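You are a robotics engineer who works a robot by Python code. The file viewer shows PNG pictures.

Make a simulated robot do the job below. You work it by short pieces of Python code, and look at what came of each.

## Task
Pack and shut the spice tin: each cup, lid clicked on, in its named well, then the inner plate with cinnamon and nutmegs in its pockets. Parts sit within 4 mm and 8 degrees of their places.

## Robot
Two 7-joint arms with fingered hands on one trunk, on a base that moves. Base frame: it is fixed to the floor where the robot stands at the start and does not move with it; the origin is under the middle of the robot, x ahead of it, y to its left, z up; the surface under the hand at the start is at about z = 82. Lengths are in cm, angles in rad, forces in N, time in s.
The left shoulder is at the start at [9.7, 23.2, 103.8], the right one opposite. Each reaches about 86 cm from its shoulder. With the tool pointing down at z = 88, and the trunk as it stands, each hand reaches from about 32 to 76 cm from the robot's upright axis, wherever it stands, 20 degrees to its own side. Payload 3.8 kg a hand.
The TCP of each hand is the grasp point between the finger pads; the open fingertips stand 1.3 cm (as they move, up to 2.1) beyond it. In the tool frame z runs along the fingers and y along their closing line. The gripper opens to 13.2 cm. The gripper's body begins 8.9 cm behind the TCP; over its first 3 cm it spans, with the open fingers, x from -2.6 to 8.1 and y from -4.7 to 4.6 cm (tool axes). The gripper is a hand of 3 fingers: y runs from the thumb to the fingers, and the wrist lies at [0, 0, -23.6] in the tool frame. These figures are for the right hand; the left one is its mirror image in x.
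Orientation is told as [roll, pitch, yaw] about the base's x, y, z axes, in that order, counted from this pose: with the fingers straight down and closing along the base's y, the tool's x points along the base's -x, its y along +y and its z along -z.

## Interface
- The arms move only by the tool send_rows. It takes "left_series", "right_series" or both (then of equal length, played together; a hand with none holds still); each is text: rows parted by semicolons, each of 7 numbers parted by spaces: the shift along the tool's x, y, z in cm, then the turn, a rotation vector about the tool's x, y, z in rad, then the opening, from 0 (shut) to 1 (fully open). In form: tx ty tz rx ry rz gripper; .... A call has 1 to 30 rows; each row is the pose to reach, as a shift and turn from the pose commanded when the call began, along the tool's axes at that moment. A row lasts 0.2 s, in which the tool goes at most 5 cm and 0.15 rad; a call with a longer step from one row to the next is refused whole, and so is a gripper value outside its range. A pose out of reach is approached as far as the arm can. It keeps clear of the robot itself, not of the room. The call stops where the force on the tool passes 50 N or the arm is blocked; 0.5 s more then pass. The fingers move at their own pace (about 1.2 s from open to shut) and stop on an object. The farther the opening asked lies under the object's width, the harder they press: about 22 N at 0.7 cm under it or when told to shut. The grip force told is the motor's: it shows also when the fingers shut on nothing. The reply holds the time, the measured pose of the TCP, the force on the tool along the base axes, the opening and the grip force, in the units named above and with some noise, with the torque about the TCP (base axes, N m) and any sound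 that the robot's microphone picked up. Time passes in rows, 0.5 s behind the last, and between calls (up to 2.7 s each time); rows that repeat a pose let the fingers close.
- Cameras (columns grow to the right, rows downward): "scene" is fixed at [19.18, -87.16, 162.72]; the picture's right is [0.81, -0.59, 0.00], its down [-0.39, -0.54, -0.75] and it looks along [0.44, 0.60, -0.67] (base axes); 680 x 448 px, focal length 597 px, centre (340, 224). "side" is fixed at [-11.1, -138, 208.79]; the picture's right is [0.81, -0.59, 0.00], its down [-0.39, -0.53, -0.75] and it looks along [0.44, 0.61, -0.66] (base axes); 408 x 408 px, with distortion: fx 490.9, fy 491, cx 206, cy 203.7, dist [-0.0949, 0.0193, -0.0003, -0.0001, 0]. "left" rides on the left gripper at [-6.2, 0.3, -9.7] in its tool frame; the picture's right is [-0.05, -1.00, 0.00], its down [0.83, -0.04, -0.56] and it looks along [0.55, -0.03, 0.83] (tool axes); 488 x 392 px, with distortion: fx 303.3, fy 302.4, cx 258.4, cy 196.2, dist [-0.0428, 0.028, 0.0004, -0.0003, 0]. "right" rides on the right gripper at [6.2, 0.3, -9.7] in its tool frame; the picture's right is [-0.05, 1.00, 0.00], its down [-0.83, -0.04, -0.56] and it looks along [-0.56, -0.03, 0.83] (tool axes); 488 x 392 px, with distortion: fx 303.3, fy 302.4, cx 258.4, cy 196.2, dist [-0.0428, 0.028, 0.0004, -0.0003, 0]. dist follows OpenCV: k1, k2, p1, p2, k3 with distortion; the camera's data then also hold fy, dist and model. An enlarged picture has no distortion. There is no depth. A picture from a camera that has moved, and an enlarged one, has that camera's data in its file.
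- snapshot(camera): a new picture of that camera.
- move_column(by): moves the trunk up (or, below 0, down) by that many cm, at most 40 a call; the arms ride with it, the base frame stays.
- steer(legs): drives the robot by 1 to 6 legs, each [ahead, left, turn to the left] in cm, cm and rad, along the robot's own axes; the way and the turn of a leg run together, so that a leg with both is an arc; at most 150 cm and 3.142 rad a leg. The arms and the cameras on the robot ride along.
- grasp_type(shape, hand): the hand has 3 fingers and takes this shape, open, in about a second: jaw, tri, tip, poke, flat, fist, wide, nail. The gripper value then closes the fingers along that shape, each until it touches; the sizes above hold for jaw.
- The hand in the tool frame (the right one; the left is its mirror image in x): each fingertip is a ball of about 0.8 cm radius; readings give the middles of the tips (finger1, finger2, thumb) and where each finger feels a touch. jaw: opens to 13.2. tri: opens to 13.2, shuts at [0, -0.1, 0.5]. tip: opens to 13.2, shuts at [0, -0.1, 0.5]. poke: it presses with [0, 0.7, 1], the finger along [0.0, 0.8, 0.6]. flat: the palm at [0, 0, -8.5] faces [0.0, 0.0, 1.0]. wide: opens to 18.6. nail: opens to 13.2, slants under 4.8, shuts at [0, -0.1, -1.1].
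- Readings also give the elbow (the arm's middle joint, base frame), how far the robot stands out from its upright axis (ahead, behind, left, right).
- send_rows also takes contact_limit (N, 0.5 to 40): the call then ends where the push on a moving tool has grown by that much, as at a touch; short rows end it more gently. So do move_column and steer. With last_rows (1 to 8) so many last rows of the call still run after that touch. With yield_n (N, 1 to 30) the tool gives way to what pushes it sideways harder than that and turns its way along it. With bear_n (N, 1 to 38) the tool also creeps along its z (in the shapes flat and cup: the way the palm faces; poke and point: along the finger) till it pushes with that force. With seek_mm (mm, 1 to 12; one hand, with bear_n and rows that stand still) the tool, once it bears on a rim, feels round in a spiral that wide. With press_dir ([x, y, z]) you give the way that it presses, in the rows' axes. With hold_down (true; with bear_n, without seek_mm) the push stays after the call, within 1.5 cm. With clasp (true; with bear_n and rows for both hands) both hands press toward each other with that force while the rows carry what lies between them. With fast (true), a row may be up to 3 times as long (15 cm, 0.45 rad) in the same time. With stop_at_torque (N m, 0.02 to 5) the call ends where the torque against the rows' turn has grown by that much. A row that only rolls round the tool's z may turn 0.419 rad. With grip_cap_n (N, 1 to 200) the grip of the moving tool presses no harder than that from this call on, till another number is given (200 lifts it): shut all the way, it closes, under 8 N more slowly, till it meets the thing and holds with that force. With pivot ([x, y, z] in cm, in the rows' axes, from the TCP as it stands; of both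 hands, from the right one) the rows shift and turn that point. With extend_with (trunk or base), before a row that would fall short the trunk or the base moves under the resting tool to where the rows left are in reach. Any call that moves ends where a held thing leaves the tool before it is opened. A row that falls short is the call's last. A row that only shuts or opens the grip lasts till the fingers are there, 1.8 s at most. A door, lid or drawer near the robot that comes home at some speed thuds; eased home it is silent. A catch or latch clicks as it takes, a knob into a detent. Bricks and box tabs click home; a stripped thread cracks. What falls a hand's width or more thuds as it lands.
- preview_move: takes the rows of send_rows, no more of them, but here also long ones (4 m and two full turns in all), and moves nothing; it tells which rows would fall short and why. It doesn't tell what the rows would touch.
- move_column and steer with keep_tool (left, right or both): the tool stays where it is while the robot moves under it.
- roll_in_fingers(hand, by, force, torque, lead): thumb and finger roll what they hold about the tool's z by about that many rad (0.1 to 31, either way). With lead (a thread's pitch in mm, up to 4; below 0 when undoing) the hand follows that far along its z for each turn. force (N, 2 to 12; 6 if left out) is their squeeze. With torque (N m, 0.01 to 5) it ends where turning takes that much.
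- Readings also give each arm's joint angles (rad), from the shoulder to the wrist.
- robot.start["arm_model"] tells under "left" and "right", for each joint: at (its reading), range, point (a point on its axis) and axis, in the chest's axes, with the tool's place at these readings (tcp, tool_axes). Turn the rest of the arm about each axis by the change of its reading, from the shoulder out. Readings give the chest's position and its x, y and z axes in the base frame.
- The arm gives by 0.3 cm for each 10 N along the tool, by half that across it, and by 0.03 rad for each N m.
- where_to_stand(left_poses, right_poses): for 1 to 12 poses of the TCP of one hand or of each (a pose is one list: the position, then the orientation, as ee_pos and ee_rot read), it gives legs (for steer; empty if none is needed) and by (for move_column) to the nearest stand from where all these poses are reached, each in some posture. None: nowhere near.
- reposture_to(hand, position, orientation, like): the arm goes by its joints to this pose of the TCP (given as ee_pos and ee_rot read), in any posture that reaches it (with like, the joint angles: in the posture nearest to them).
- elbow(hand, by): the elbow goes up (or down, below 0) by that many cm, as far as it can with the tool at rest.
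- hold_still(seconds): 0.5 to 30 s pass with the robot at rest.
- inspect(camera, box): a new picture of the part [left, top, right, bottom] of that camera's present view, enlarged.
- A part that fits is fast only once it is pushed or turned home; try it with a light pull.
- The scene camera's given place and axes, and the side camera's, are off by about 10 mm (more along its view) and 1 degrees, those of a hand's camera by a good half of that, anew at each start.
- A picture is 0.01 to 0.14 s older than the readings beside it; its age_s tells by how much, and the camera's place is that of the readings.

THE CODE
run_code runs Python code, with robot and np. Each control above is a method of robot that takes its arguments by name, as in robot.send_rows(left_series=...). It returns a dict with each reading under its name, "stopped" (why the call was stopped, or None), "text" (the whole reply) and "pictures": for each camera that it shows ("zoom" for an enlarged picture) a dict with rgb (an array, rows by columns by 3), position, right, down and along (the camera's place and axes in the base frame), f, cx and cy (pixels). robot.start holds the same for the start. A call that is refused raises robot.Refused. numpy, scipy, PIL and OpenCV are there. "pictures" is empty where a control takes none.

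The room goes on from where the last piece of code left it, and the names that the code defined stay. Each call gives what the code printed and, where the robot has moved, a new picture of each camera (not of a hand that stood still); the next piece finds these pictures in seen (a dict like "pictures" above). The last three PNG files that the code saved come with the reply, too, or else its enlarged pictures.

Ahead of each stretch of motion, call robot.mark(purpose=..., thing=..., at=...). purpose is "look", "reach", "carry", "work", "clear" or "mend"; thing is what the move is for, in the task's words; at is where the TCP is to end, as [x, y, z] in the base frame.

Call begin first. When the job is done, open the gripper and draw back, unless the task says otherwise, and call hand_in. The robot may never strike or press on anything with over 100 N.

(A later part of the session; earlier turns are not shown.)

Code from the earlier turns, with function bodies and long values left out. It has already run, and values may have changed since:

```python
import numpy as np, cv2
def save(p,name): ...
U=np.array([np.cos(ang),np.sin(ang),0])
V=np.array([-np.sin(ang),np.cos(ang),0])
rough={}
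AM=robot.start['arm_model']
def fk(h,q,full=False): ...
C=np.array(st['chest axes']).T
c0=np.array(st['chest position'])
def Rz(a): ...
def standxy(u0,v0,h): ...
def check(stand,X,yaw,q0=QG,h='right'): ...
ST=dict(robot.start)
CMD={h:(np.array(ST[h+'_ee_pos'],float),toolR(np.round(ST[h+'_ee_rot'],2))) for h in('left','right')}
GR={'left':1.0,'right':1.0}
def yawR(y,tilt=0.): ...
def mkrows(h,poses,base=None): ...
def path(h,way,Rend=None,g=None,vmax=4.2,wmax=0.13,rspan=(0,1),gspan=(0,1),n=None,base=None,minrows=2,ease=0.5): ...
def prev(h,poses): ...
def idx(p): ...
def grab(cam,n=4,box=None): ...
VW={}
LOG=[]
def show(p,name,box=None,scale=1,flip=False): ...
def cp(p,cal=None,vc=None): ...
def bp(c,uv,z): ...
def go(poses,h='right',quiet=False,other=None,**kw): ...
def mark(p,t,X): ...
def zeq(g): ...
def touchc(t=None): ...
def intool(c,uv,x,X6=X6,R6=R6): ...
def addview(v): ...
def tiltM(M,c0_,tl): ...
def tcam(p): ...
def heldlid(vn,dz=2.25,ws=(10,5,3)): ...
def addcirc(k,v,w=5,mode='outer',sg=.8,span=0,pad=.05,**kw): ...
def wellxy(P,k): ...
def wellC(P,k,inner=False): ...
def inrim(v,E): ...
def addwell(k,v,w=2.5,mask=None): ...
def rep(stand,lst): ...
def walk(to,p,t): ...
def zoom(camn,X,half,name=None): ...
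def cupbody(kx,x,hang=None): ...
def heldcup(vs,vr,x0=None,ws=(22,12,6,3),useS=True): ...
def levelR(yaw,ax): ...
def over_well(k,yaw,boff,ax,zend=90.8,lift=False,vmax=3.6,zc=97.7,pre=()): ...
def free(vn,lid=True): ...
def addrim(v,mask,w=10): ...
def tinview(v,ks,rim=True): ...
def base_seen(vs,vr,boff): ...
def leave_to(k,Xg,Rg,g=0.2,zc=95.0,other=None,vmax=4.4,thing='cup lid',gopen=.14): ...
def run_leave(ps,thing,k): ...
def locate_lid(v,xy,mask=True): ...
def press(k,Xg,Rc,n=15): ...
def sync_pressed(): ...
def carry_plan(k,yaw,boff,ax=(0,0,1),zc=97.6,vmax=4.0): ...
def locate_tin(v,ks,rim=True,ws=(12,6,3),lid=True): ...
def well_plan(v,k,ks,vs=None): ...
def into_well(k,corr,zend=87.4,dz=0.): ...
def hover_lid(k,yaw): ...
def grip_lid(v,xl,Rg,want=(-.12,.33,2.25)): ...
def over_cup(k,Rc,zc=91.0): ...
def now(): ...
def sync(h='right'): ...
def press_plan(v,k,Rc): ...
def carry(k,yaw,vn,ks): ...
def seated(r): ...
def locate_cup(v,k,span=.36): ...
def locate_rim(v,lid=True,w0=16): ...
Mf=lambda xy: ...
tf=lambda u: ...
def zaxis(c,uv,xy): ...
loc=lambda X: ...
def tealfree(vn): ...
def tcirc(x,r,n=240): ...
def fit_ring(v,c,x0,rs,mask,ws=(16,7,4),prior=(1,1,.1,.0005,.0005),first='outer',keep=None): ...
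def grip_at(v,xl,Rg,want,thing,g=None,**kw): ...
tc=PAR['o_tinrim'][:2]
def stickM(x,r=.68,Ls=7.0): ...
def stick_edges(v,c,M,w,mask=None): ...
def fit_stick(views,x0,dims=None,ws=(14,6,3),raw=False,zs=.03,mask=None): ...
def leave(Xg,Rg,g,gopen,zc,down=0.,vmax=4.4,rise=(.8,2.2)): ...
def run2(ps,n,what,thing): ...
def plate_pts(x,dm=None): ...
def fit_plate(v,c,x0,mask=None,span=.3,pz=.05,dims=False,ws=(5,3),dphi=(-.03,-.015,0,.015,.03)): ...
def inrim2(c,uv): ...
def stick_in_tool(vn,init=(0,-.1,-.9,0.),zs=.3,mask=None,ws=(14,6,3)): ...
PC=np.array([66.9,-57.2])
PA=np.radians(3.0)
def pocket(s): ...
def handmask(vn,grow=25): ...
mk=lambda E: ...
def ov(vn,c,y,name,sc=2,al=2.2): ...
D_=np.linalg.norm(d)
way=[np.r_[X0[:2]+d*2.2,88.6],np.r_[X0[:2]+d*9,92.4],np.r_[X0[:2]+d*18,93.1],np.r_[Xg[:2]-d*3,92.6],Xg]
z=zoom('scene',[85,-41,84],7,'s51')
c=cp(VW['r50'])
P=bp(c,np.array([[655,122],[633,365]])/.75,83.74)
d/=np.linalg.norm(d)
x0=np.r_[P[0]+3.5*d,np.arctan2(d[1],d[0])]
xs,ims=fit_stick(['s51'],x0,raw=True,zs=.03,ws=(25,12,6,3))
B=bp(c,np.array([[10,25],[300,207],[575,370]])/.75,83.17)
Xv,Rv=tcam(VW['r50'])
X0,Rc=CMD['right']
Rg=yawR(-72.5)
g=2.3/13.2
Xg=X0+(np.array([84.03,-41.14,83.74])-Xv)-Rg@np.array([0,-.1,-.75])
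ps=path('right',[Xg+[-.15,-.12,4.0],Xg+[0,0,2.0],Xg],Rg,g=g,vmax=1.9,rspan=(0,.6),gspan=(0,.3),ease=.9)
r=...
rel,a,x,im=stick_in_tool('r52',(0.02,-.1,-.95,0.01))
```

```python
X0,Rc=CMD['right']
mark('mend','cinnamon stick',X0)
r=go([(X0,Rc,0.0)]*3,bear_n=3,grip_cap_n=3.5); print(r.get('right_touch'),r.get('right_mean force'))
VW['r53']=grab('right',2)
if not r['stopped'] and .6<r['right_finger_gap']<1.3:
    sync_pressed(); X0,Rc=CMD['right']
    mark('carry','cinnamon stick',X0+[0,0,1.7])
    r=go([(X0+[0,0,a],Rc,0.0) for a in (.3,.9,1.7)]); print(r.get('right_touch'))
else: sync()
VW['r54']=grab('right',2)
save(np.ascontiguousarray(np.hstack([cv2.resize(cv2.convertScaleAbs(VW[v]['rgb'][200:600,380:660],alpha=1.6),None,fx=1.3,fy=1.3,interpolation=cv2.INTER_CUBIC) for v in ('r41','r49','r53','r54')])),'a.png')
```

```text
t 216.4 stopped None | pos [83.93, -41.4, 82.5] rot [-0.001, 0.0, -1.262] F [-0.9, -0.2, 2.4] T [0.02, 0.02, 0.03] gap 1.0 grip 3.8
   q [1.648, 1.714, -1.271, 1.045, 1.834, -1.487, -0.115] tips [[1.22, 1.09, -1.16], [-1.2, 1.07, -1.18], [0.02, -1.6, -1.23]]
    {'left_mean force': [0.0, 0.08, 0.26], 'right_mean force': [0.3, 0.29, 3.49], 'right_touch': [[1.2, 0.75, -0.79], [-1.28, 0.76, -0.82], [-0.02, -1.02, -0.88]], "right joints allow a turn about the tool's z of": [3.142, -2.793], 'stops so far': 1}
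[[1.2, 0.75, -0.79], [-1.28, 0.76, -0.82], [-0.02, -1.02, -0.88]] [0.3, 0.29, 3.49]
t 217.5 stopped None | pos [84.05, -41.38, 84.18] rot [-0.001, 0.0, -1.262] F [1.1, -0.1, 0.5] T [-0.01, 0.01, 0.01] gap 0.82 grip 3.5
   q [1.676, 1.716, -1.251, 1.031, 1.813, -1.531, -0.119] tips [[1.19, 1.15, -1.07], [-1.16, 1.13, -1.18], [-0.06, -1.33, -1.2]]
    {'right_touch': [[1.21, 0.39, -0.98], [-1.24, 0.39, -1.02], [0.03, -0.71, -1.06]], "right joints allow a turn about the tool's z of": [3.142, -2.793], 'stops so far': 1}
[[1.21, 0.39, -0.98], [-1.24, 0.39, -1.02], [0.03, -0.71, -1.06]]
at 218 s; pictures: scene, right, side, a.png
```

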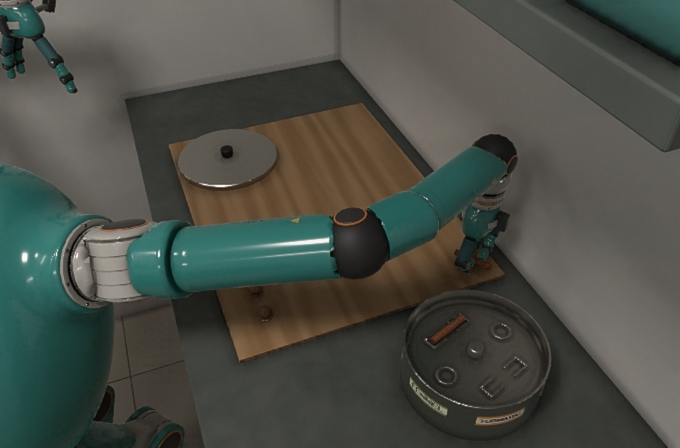

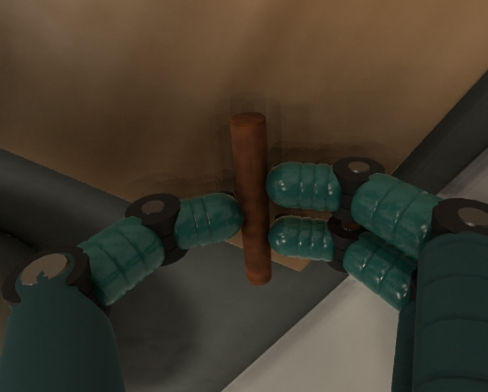

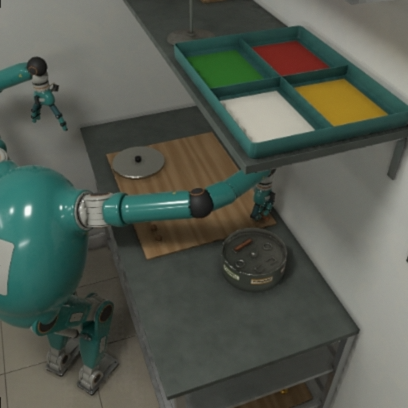

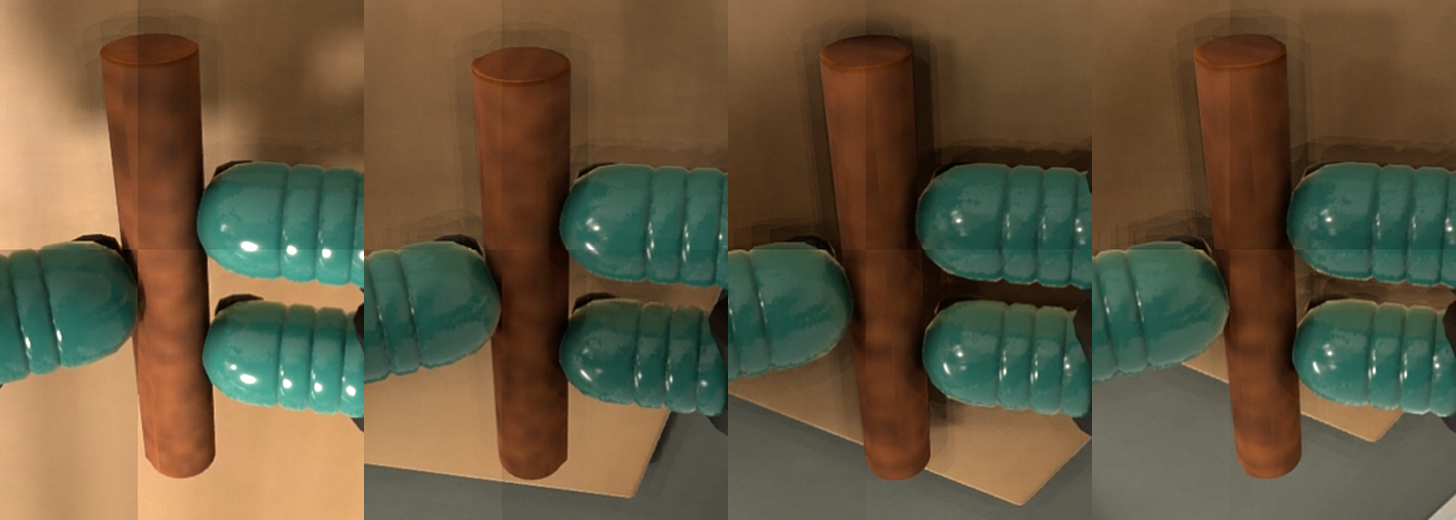

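```python
rel2,a,x,im=stick_in_tool('r54',(0.02,-.13,-.93,-0.02),zs=.1); da=np.degrees(np.arctan2(a[1],a[0]))
Rg=yawR(3.0+da); Xg=np.r_[pocket(-1)-(Rg@rel2)[:2],90.6]
X0,Rc=CMD['right']; d=Xg[:2]-X0[:2]; D_=np.linalg.norm(d); d/=D_
way=[np.r_[X0[:2]+d*1.0,88.0],np.r_[X0[:2]+d*5.5,91.8],np.r_[X0[:2]+d*14,92.6],np.r_[Xg[:2]-d*3,92.1],Xg]
ps=path('right',way,Rg,g=0.0,vmax=2.3,rspan=(.1,.9),ease=.7)
for p in ps: print(p[0].round(1),round(np.linalg.norm(p[0][:2]-tc),1),end=' ')
r=prev('right',ps)
if 'every row' in r['text']:
    mark('carry','cinnamon stick',Xg); r=go(ps); print(r.get('right_touch'))
    VW['r55']=grab('right',3); show(VW['r55'],'a.png',scale=.75)
    z=zoom('scene',[67,-61,90],7,'s55'); show(z,'b.png',scale=1.5)
```

```text
stick [ 84.15 -41.27  85.24] deg 108.7 r,L [0.57 7.  ] med 0.88 [46]
in tool [-0.03 -0.1  -0.94] angle -1.2
[ 83.9 -41.4  84.9] 23.3 [ 83.8 -41.5  85.8] 23.1 [ 83.6 -41.8  87. ] 22.7 [ 83.3 -42.2  88.2] 22.2 [ 82.7 -43.   89.5] 21.3 [ 81.7 -44.1  90.9] 19.8 [ 80.7 -45.5  91.8] 18.1 [ 79.5 -46.9  92.1] 16.3 [ 78.2 -48.6  92.3] 14.3 [ 76.8 -50.3  92.5] 12.1 [ 75.5 -52.1  92.6] 10.0 [ 74.2 -53.7  92.6] 8.1 [ 72.9 -55.4  92.5] 6.3 [ 71.6 -56.9  92.4] 4.8 [ 70.5 -58.3  92.3] 3.8 [ 69.5 -59.6  92.2] 3.6 [ 68.7 -60.7  92. ] 3.9 [ 68.  -61.5  91.5] 4.5 [ 67.5 -62.2  91. ] 5.0 [ 67.2 -62.6  90.6] 5.4 20 rows: every row is in reach
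t 221.9 stopped None | pos [67.05, -62.49, 90.54] rot [-0.001, 0.001, 0.021] F [0.1, 0.7, 0.6] T [-0.01, 0.0, -0.03] gap 0.82 grip 3.0
   q [1.721, 2.283, -1.552, 1.157, 2.03, -1.515, -1.873] tips [[1.19, 1.15, -1.07], [-1.16, 1.13, -1.18], [-0.06, -1.33, -1.2]]
    {'right_touch': [[1.26, 0.36, -1.0], [-1.25, 0.37, -0.99], [-0.01, -0.72, -1.15]], "right joints allow a turn about the tool's z of": [5.061, -1.047], 'stops so far': 1}
[[1.26, 0.36, -1.0], [-1.25, 0.37, -0.99], [-0.01, -0.72, -1.15]]
at 222 s; pictures: scene, right, side, a.png, b.png
```

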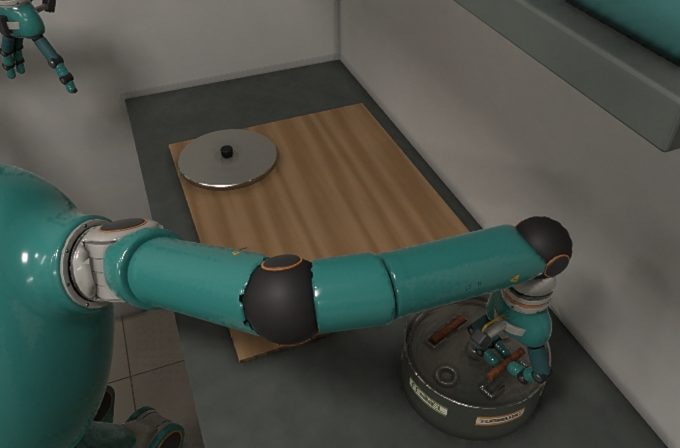

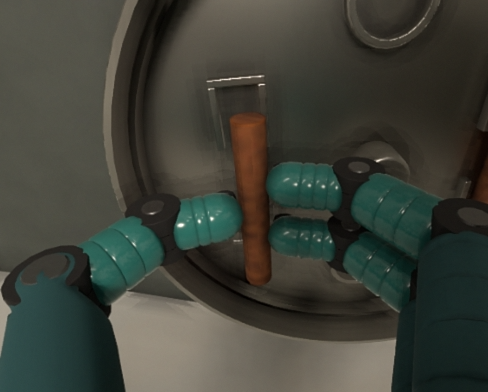

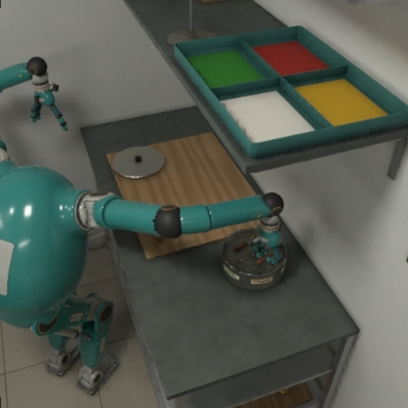

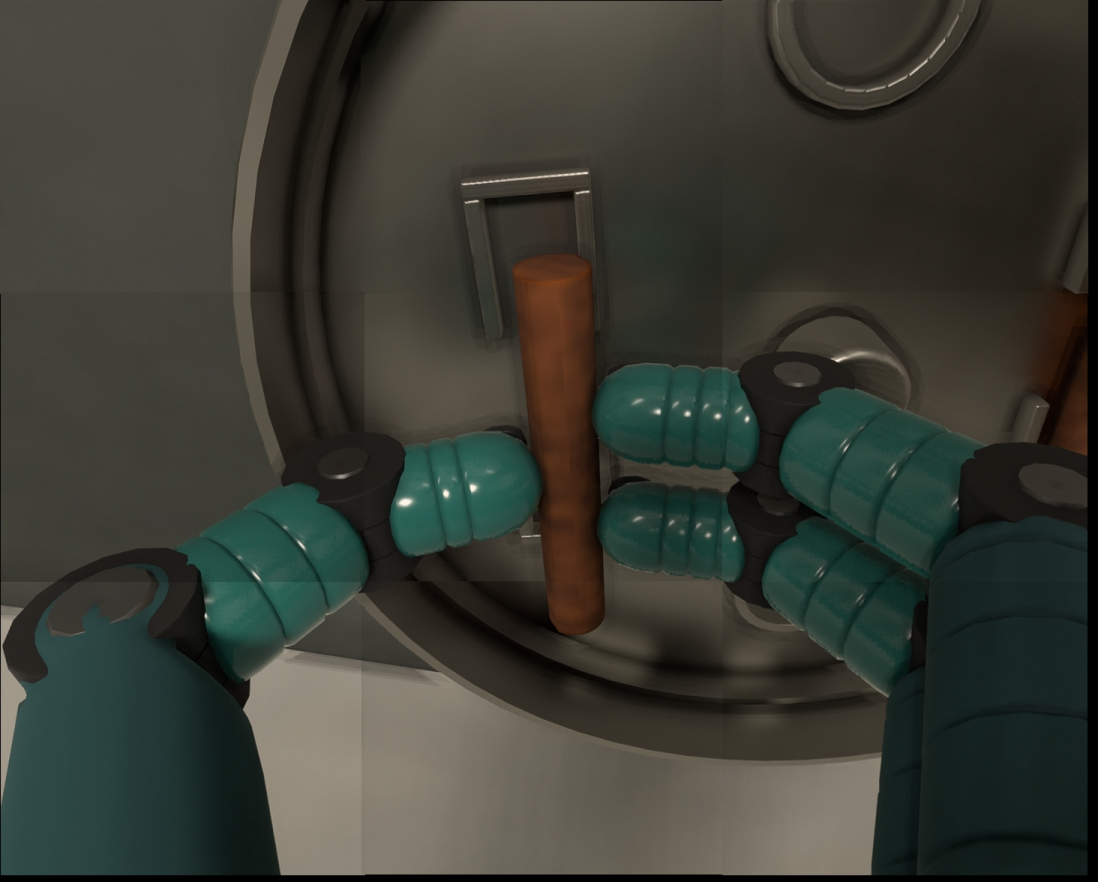

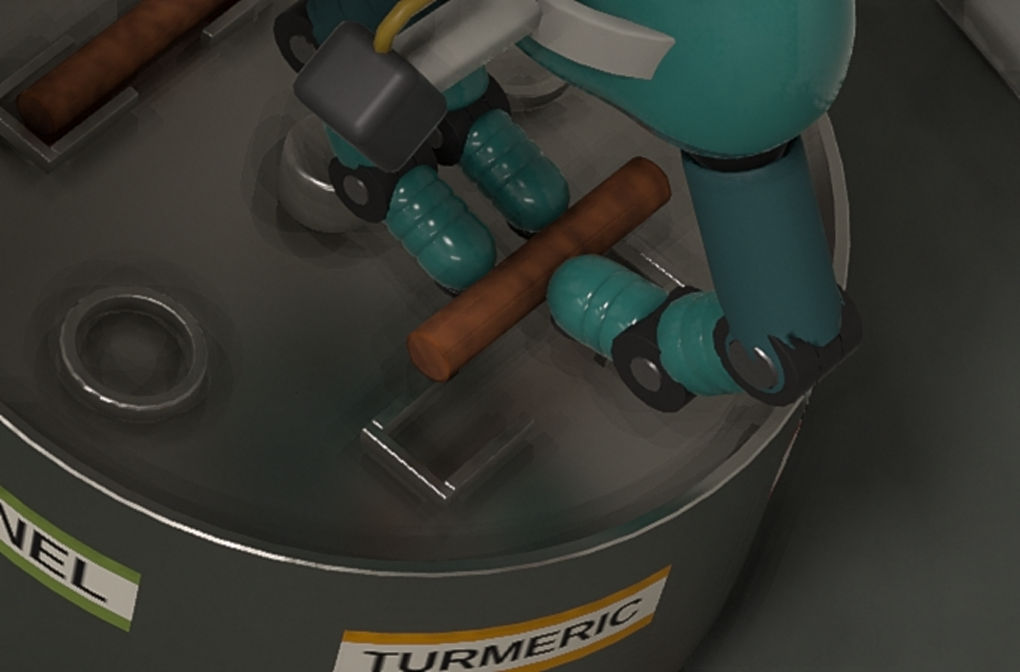

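```python
rel2,a,x,im=stick_in_tool('r55',(-0.03,-.12,-.94,-0.02),zs=.1,ws=(10,6,3)); save(im,'c.png')
z=idx(robot.inspect(camera='right',box=[190,65,300,165])['pictures']['zoom']); z['cam']='right'; VW['r55z']=z; ov('r55z',cp(z),None,'a.png')
z=idx(robot.inspect(camera='right',box=[205,205,305,290])['pictures']['zoom']); z['cam']='right'; VW['r55y']=z; ov('r55y',cp(z),None,'b.png')
print(tcam(VW['r55'])[0],z['position'],VW['r55']['position'])
```

```text
stick [ 66.88 -62.48  91.75] deg -178.2 r,L [0.49 7.  ] med 0.43 [36]
in tool [ 0.04 -0.07 -1.05] angle -0.5
[ 66.92 -62.4   90.71] [ 60.72 -62.22 100.41] [ 60.72 -62.22 100.41]
at 222 s; pictures: c.png, a.png, b.png
```

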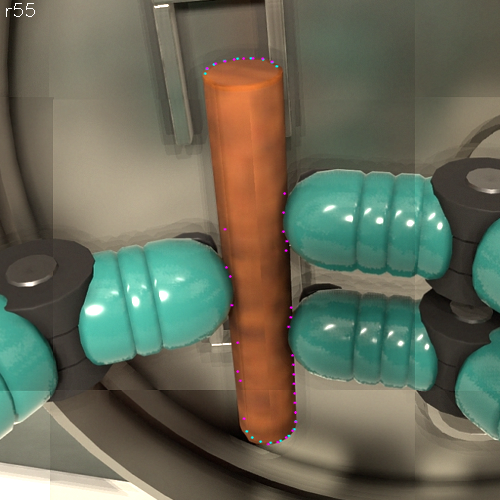

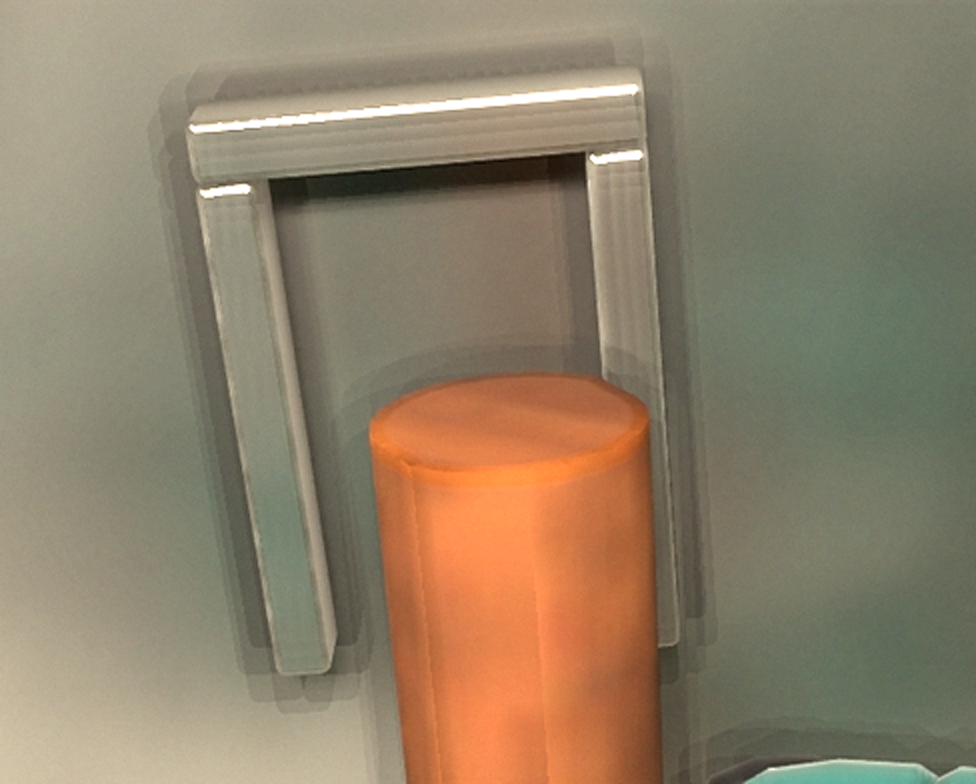

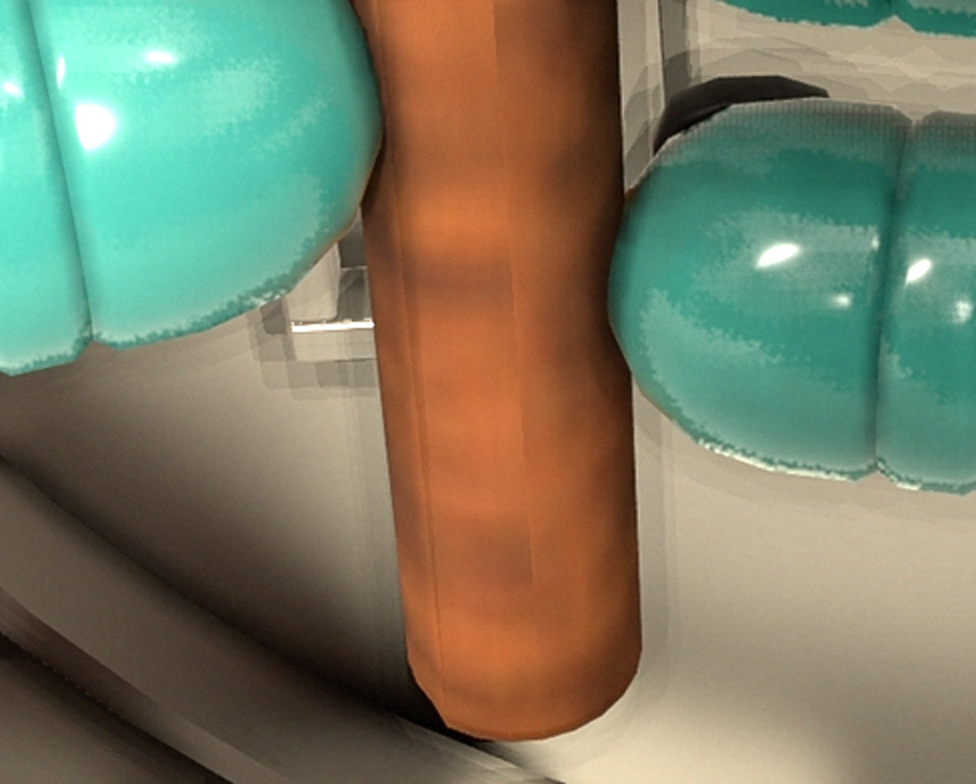

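```python
cz=cp(VW['r55z']); cy_=cp(VW['r55y'])
for zz in (88.8,88.9,89.0):
    A=bp(cz,np.array([[197,184],[645,148],[277,675],[679,644]])/2-.25,zz); B=bp(cy_,np.array([[292,322]])/2-.25,zz)[0]
    dirn=B-A[0]; L_=np.linalg.norm(dirn); dirn/=L_; e=A[:2].mean(0)
    print(zz,'w',np.linalg.norm(A[0]-A[1]).round(2),np.linalg.norm(A[2]-A[3]).round(2),'L',L_.round(2),'centre',(e+dirn*L_/2).round(2),'ang',np.degrees(np.arctan2(*dirn[1::-1])).round(1),np.degrees(np.arctan2(*(A[2:].mean(0)-e)[1::-1])).round(1))
for zz in (91.6,91.7,91.8):
    S=bp(cz,np.array([[370,430],[650,414]])/2-.25,zz); T=bp(cy_,np.array([[408,662],[641,652]])/2-.25,zz)
    print(zz,'stick w',np.linalg.norm(S[0]-S[1]).round(2),np.linalg.norm(T[0]-T[1]).round(2),'L',np.linalg.norm(S.mean(0)-T.mean(0)).round(2),'centre',((S.mean(0)+T.mean(0))/2).round(2),'ang',np.degrees(np.arctan2(*(T.mean(0)-S.mean(0))[1::-1])).round(1))
```

```text
88.8 w 2.21 2.24 L 7.75 centre [ 67.01 -62.84  88.8 ] ang 3.2 2.9
88.9 w 2.19 2.22 L 7.69 centre [ 66.96 -62.84  88.9 ] ang 3.2 2.9
89.0 w 2.17 2.2 L 7.62 centre [ 66.9  -62.83  89.  ] ang 3.2 2.9
91.6 stick w 1.12 1.12 L 7.13 centre [ 67.04 -62.49  91.6 ] ang 1.2
91.7 stick w 1.11 1.11 L 7.05 centre [ 66.97 -62.49  91.7 ] ang 1.2
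91.8 stick w 1.09 1.09 L 6.97 centre [ 66.89 -62.49  91.8 ] ang 1.2
at 222 s; pictures: none, as the robot has not moved
```

```python
c=cp(VW['r55']); m=handmask('r55'); H,W=m.shape
cv2.fillPoly(m,[np.int32(np.array([[0,540],[270,420],[420,420],[420,600],[260,720],[0,882]])/.75)],1)
mk=lambda E:m[np.clip(E[:,1].astype(int),0,H-1),np.clip(E[:,0].astype(int),0,W-1)]==0
xr,im=fit_ring('r55',c,[66.7,-57.2,90.9,0,0],[10.71,10.51],mk,ws=(14,6,3),prior=(1,1,.3,.0005,.0005)); save(im,'c.png')
print('pocket to tin centre',np.linalg.norm(np.array([66.94,-62.84])-xr[:2]))
X0,Rc=CMD['right']; dxy=np.array([0.0,-.34]); Rg=Rz(np.radians(1.5))@Rc
ps=[(X0+np.r_[dxy*f_,-dz],Rz(np.radians(1.5*f_))@Rc,0.0) for f_,dz in ((.45,.35),(.85,.8),(1,1.25),(1,1.6),(1,1.85),(1,2.0),(1,2.12),(1,2.22))]
mark('carry','cinnamon stick',ps[-1][0]); r=go(ps,contact_limit=2.5); print(r['right_touch'])
VW['r56']=grab('right',3); show(VW['r56'],'a.png',scale=.75)
z=zoom('scene',[67,-62.5,89],6,'s56'); show(z,'b.png',scale=1.5)
```

```text
ring [ 66.75 -57.28  90.72] tilt deg [-0.01 -0.  ] med 1.02 [50, 28]
pocket to tin centre 5.565748972052918
t 224.2 stopped stopped in row 8 (right hand): the force on the tool changed by as much as was asked; the commanded pose now lies on the row's line, as far along as the tool got | pos [66.96, -62.65, 88.55] rot [0.003, -0.004, 0.047] F [0.7, 0.7, 0.1] T [-0.01, 0.04, -0.04] gap 0.82 grip 4.1
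   q [1.735, 2.278, -1.625, 1.169, 2.058, -1.454, -1.911] tips [[1.19, 1.15, -1.07], [-1.16, 1.13, -1.18], [-0.06, -1.33, -1.2]]
    {'right_touch': [[1.17, 0.47, -0.9], [-1.25, 0.5, -0.99], [-0.02, -0.73, -1.09]], "right joints allow a turn about the tool's z of": [5.061, -1.047], 'stops so far': 1, 'stopped in row 8 (right hand)': "the force on the tool changed by as much as was asked; the commanded pose now lies on the row's line, as far along as the tool got"}
[[1.17, 0.47, -0.9], [-1.25, 0.5, -0.99], [-0.02, -0.73, -1.09]]
at 224 s; pictures: scene, right, side, c.png, a.png, b.png
```

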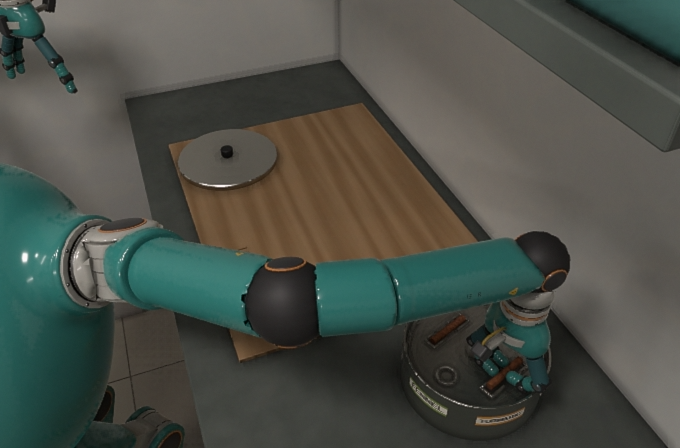

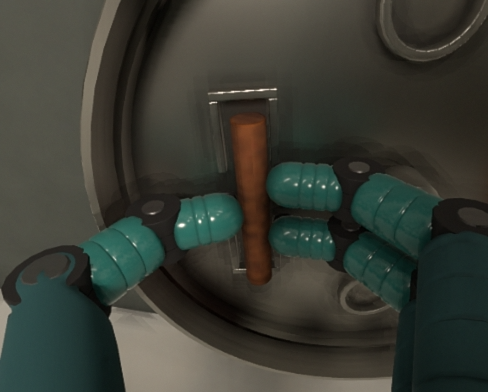

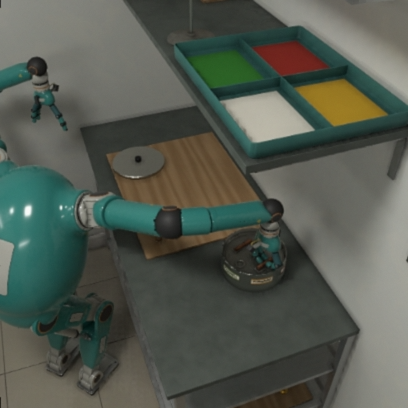

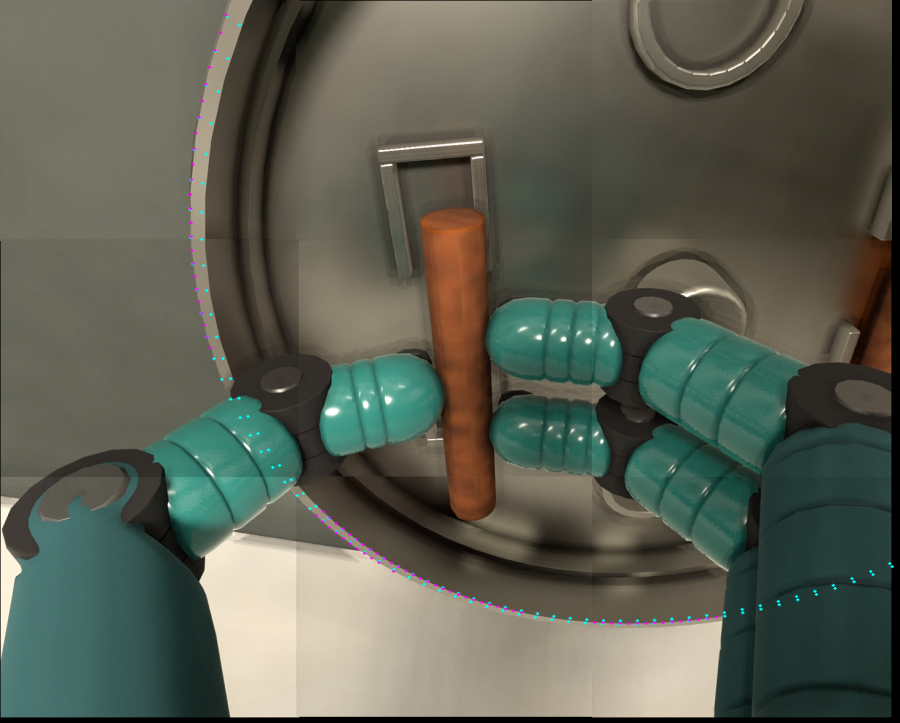

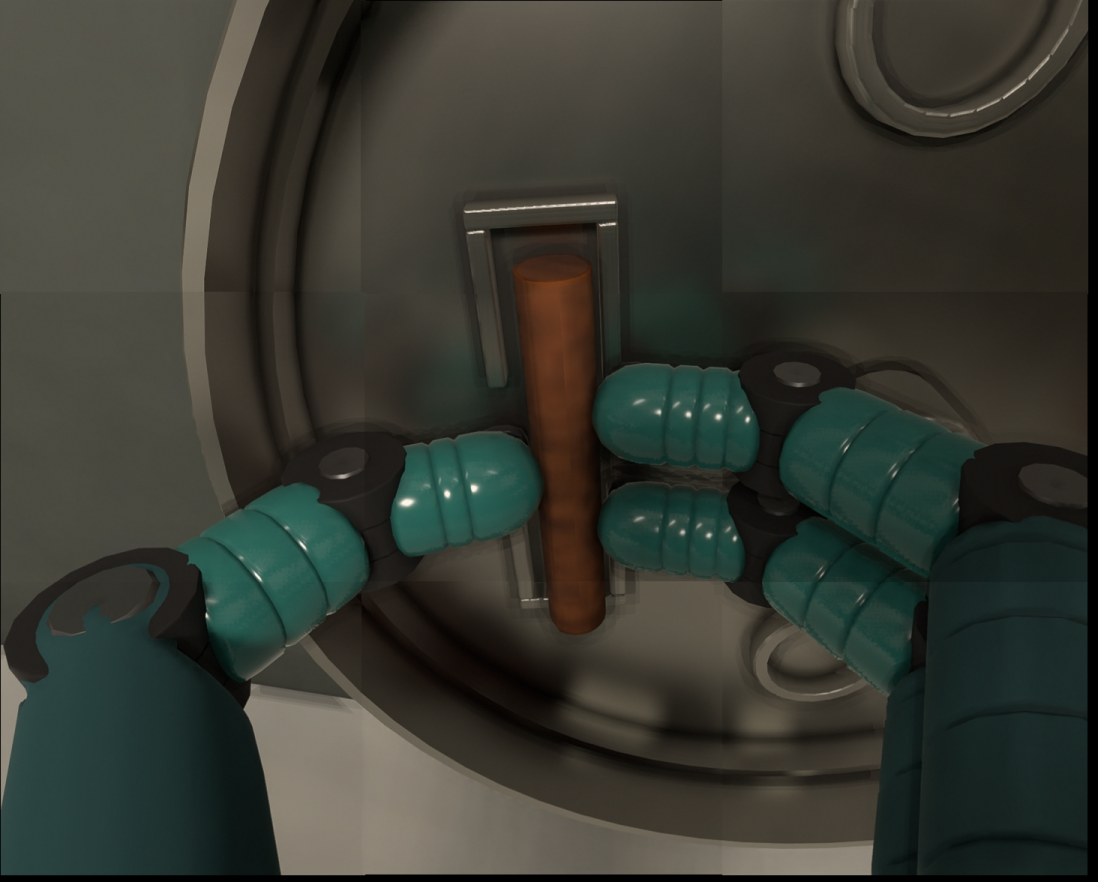

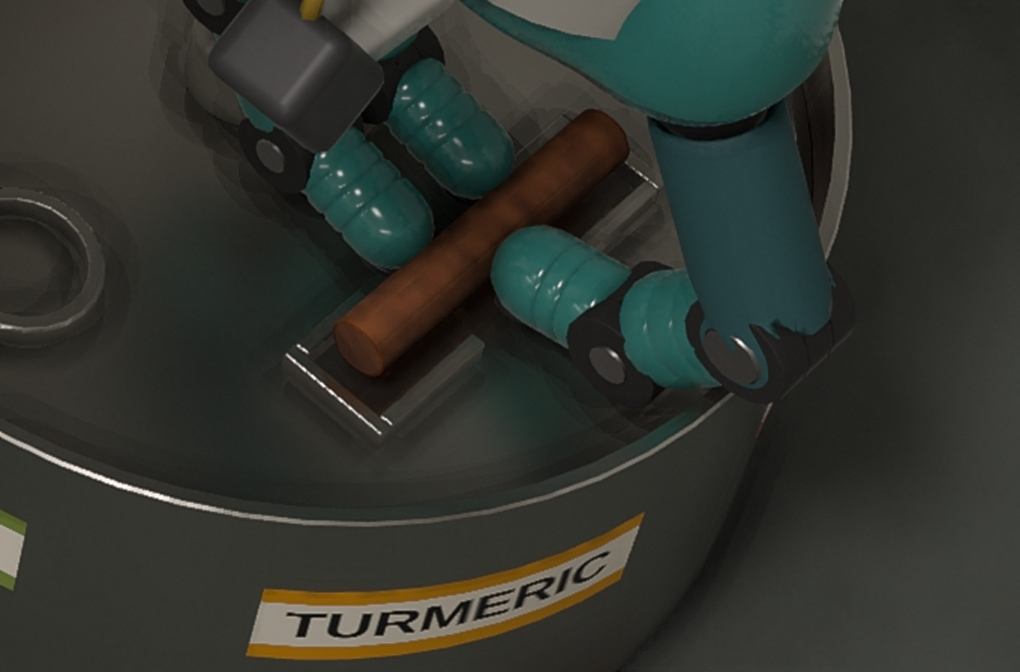

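```python
sync(); X0,Rc=CMD['right']; g=1.65/13.2
mark('clear','cinnamon stick',X0+[0,0,2.2])
r=go([(X0,Rc,g),(X0,Rc,g),(X0+[0,0,.7],Rc,g),(X0+[0,0,2.2],Rc,g)])
VW['r57']=grab('right',3); show(VW['r57'],'a.png',scale=.75)
z=zoom('scene',[67,-60,89],8,'s57'); show(z,'b.png',scale=1.5)
```

```text
t 226.2 stopped None | pos [66.97, -62.93, 90.72] rot [0.003, -0.004, 0.047] F [0.6, 0.4, -0.1] T [-0.03, 0.04, -0.04] gap 1.69 grip 0.0
   q [1.723, 2.279, -1.553, 1.138, 2.039, -1.518, -1.915] tips [[1.19, 1.57, -1.12], [-1.25, 1.63, -1.11], [-0.01, -1.87, -1.19]]
    {"right joints allow a turn about the tool's z of": [5.236, -1.047], 'stops so far': 1}
at 226 s; pictures: scene, right, side, a.png, b.png
```

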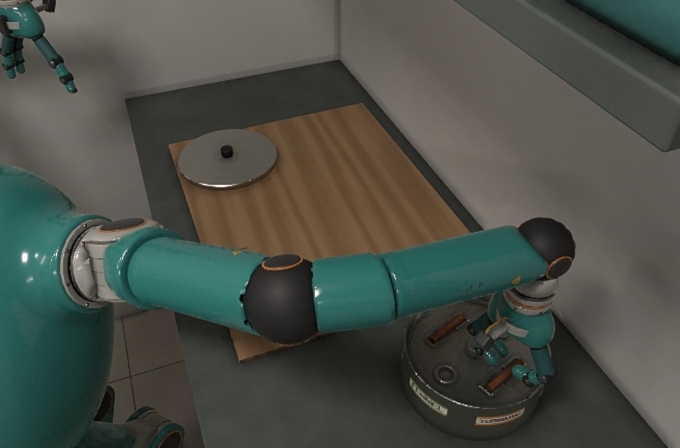

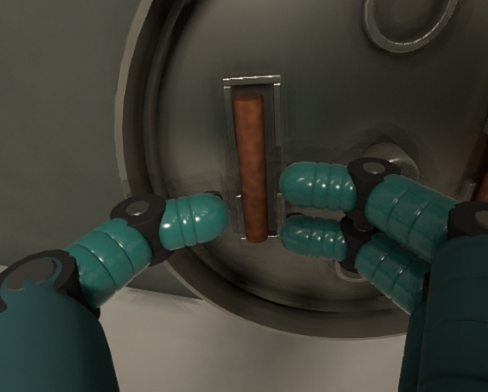

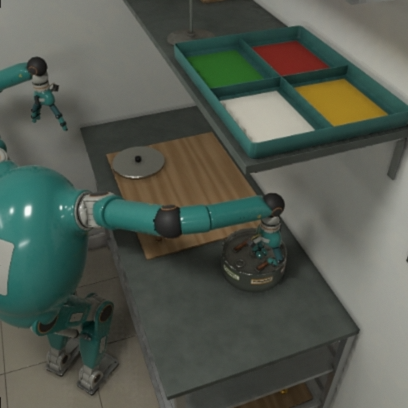

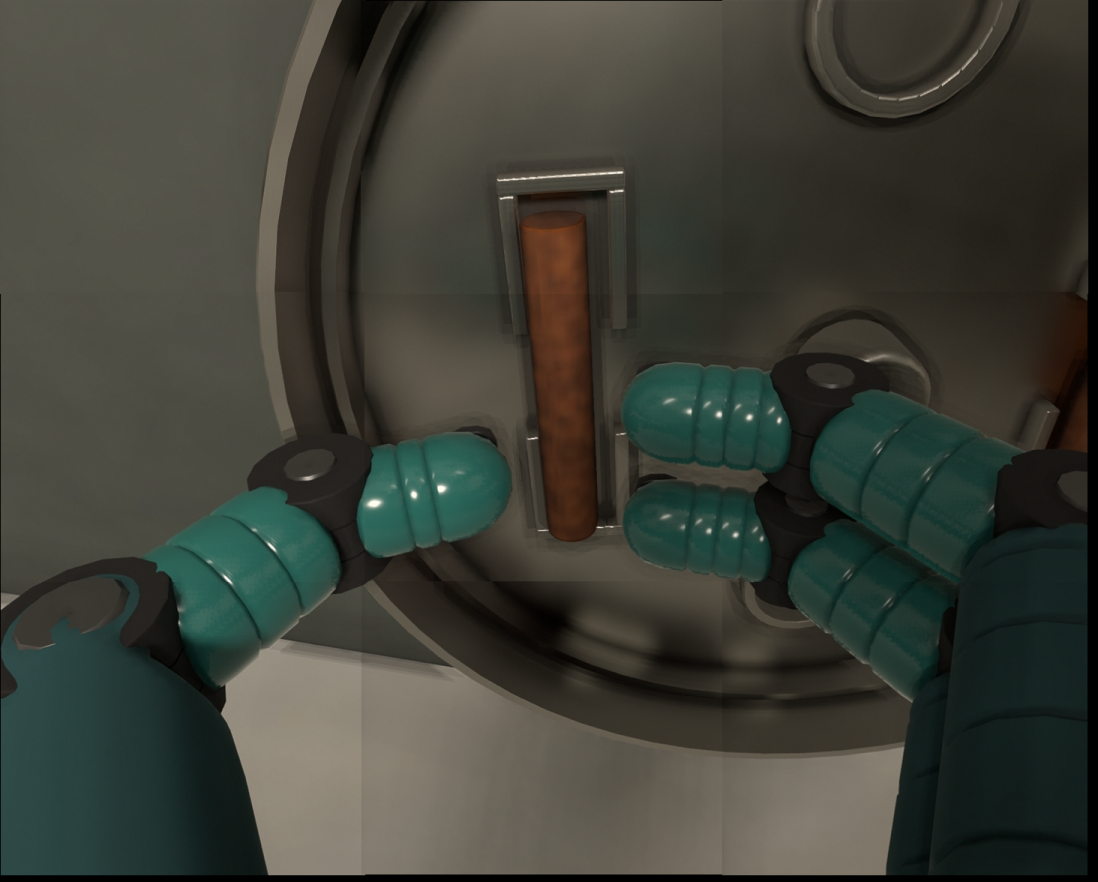

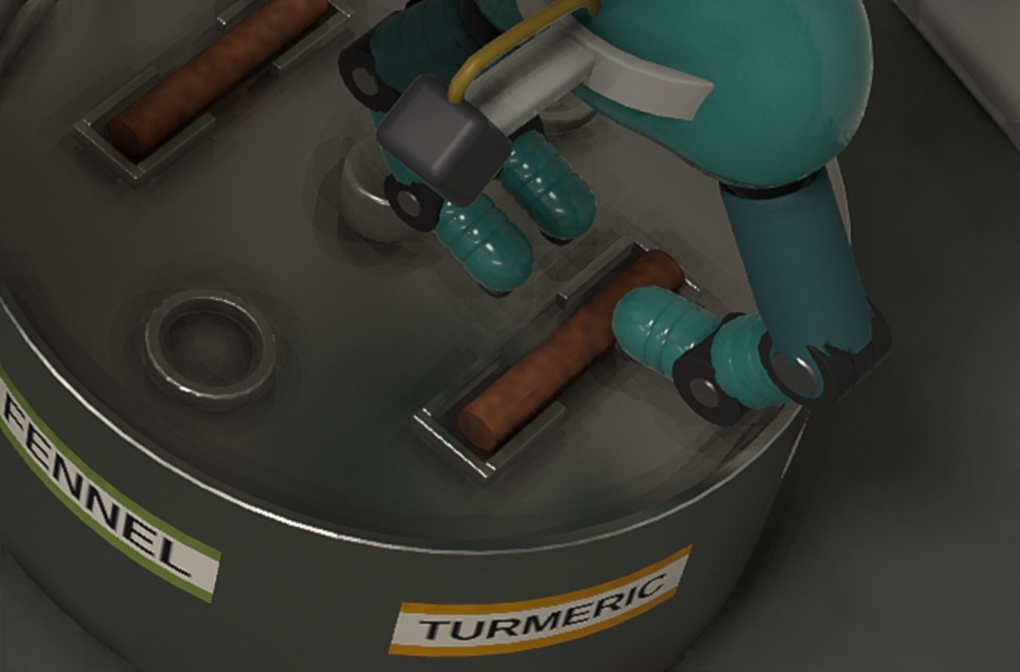

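```python
rough['ringF']=np.r_[PC+6.21*np.array([np.cos(PA),np.sin(PA)]),90]; rough['ringN']=np.r_[PC-6.21*np.array([np.cos(PA),np.sin(PA)]),90]; rough['tin']=np.r_[tc,93]
print(C,c0)
b=ST['robot x, y, heading']; print(b, ST['chest position'], ST['trunk travel left (down, up)'])
lst=[('nut1',84.7,-45),('nut2',84.7,-45),('nut1',92,-45),('ringF',90,3),('ringN',90,3),('outer',86.5,0),('outer',94,0),('tin',93,-45),('tin',96,-45)]
rep(np.array(b),lst)
for X,yaw in (([47.65,-28.08,84.7],-45),([49.24,-22.28,84.7],-45),([47.65,-28.08,84.7],-90),([47.65,-28.08,84.7],0)):
    X0,Rc=CMD['right']; X=np.array(X)
    ps=path('right',[X0+[0,0,3],X+[0,0,8],X],yawR(yaw),g=.4,vmax=4.5)
    r=robot.preview_move(right_series=mkrows('right',ps)); print(X,yaw,r['text'][:500])
```

```text
[[ 0.86  0.    0.51]
 [ 0.    1.    0.  ]
 [-0.51  0.    0.86]] [  5.    -0.04 102.52]
[11.59, -5.8, 0.451] [16.16, -3.58, 102.96] [-33.0, 15.2]
nut1        z84.7 yaw  -45 err 14.04 q [ 1.92  2.54 -1.34  2.51  1.91 -1.36  0.29] m 0.0 elb [ 31. -53. 114.] rel [ 23. -36.]
nut2        z84.7 yaw  -45 err 11.98 q [ 1.54  2.26 -0.9   2.51  1.96 -1.25  0.57] m 0.0 elb [ 40. -50. 117.] rel [ 27. -31.]
nut1        z92 yaw  -45 err 6.26 q [ 2.05  2.49 -1.09  2.51  2.19 -1.62  0.31] m 0.0 elb [ 32. -54. 113.] rel [ 23. -36.]
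ringF       z90 yaw    3 err 0.00 q [ 1.6   2.13 -1.35  1.12  2.02 -1.53 -1.76] m 0.43 elb [ 44. -50. 113.] rel [ 33. -73.]
ringN       z90 yaw    3 err 0.00 q [ 1.71  2.54 -1.53  1.61  2.03 -1.44 -1.72] m 0.03 elb [ 31. -52. 116.] rel [ 22. -68.]
outer       z86.5 yaw    0 err 0.00 q [ 2.25  0.77 -1.46  1.38  1.8  -1.54 -0.02] m 0.46 elb [ 61. -14. 110.] rel [57. -4.]
outer       z94 yaw    0 err 0.00 q [ 2.38  0.77 -1.45  1.3   1.9  -1.65 -0.07] m 0.35 elb [ 60. -14. 114.] rel [57. -4.]
tin         z93 yaw  -45 err 0.00 q [ 1.64  2.35 -1.37  1.36  2.04 -1.55 -0.89] m 0.22 elb [ 38. -51. 116.] rel [ 27. -70.]
tin         z96 yaw  -45 err 0.00 q [ 1.6   2.35 -1.27  1.3   2.04 -1.63 -0.9 ] m 0.22 elb [ 38. -51. 116.] rel [ 27. -70.]
[ 47.65 -28.08  84.7 ] -45 right hand would fall short: row 10, 11, 12, 13, 14, 15, 16, 17, 18, 19, 20, 21 (row 10: joint 2, 6 at its end (1 is at the shoulder); short by 2.3 cm and 0.017 rad; the last pose is in reach with the trunk moved by -15.0 cm; with extend_with the robot looks for a place from which the rows are in reach)
right fingertips at the last pose, as now bent (base frame): [[47.9, -26.4, 85.7], [49.6, -28.1, 85.7], [46.3, -29.6, 85.8]]
[ 49.24 -22.28  84.7 ] -45 right hand would fall short: row 17, 18, 19, 20, 21, 22, 23 (row 17: joint 2, 4 at its end (1 is at the shoulder); short by 1.7 cm and 0.035 rad; the last pose is in reach with the trunk moved by -10.0 cm; with extend_with the robot looks for a place from which the rows are in reach)
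right fingertips at the last pose, as now bent (base frame): [[49.4, -20.6, 85.7], [51.2, -22.3, 85.7], [47.9, -23.8, 85.8]]
[ 47.65 -28.08  84.7 ] -90 right hand would fall short: row 10, 11, 12, 14, 15, 16, 17, 18, 19, 20, 21 (row 10: joint 2, 6 at its end (1 is at the shoulder); short by 1.1 cm and 0.017 rad; the last pose is in reach with the trunk moved by -15.0 cm; with extend_with the robot looks for a place from which the rows are in reach)
right fingertips at the last pose, as now bent (base frame): [[49.2, -27.1, 85.7], [49.2, -29.5, 85.7], [45.8, -28.4, 85.8]]
[ 47.65 -28.08  84.7 ] 0 right hand would fall short: row 10, 11, 12, 14, 15, 16, 17, 18, 19, 20, 21 (row 10: joint 2, 6 at its end (1 is at the shoulder); short by 1.2 cm and 0.0 rad; the last pose is in reach with the trunk moved by -15.0 cm; with extend_with the robot looks for a place from which the rows are in reach)
right fingertips at the last pose, as now bent (base frame): [[46.4, -26.8, 85.7], [48.8, -26.8, 85.7], [47.6, -30.2, 85.8]]
at 226 s; pictures: scene, side
```

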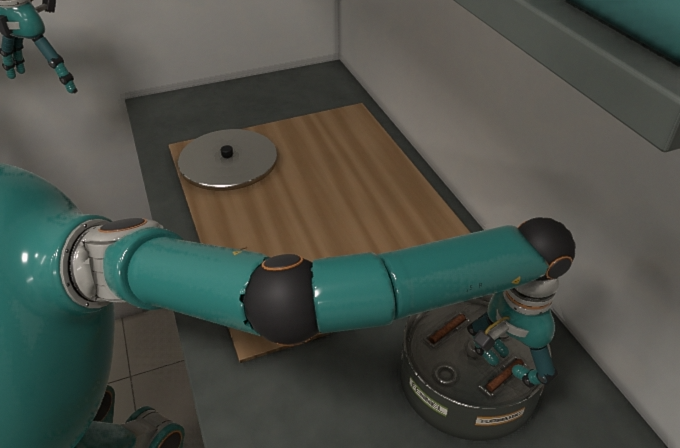

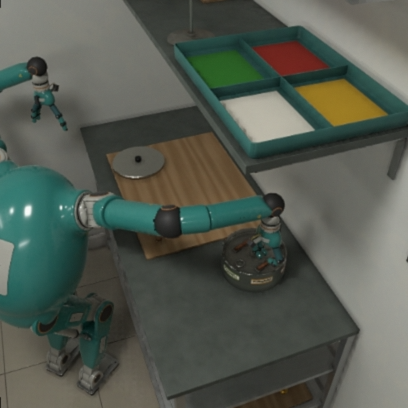

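```python
def P_(k,z,yaw): return [float(rough[k][0]),float(rough[k][1]),z,0.,0.,float(np.radians(yaw))]
allp=[P_('nut1',84.7,-45),P_('nut2',84.7,-45),P_('ringF',90,3),P_('ringN',90,3),P_('outer',86.5,0),P_('outer',94,0),P_('tin',93,-45),P_('tin',96,-45)]
r=robot.where_to_stand(right_poses=allp); print(r['text'][:600])
r=robot.where_to_stand(right_poses=allp[:4]); print(r['text'][:600])
sh=fk('right',np.array(ST['right_joint angles']),True)[2]; print(sh, AM['right']['range'])
res=[]
for h in (10,20,30,41.5):
  for u0 in (0,3,6,9,12):
    for v0 in (-14,-10,-6,-2,2,6):
        st=standxy(u0,v0,h); worst=0; mm=9
        for k,z,yaw in [('nut1',84.7,-45),('nut2',84.7,-45),('ringF',90,3),('outer',86.5,0),('outer',93,0),('tin',96,-45)]:
            X=rough[k].copy(); X[2]=z; q,e,m,el,rel=check(st,X,yaw); worst=max(worst,e); mm=min(mm,m.min())
            if worst>6: break
        res.append((round(worst,2),round(mm,2),h,u0,v0))
for a in sorted(res)[:15]: print(a)
```

```text
legs: [[-7.5, 0.0, 0.0], [0.0, 0.0, 0.262]]
by: 10.0
legs: [[-15.0, -15.0, 0.0]]
by: 0.0
[[  2.   -17.39   0.  ]
 [  4.02 -23.6    2.24]
 [  0.22 -32.25   4.31]
 [ -5.96 -53.43   9.92]
 [ -1.88 -61.86  13.33]
 [ 11.4  -75.57  20.04]
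 [ 14.23 -75.57  15.33]] [[-1.15192, 2.96706], [-0.40143, 2.56563], [-2.56563, 2.56563], [0.03491, 2.51327], [-2.86234, 2.86234], [-2.00713, 2.00713], [-3.00197, 3.00197]]
(np.float64(0.0), np.float64(0.01), 30, 9, 2)
(np.float64(0.0), np.float64(0.01), 41.5, 6, -2)
(np.float64(0.0), np.float64(0.02), 20, 12, 2)
(np.float64(0.0), np.float64(0.02), 20, 12, 6)
(np.float64(0.0), np.float64(0.02), 30, 9, -2)
(np.float64(0.0), np.float64(0.02), 41.5, 6, -6)
(np.float64(0.0), np.float64(0.03), 20, 12, -2)
(np.float64(0.07), np.float64(0.06), 41.5, 6, -10)
(np.float64(0.17), np.float64(0.05), 30, 9, -6)
(np.float64(0.98), np.float64(0.14), 10, 12, 2)
(np.float64(1.17), np.float64(0.04), 30, 6, -2)
(np.float64(1.2), np.float64(0.01), 30, 9, 6)
(np.float64(1.31), np.float64(0.13), 20, 9, -2)
(np.float64(1.37), np.float64(0.12), 20, 9, 2)
(np.float64(1.68), np.float64(0.05), 41.5, 3, -10)
at 226 s; pictures: scene, side
```

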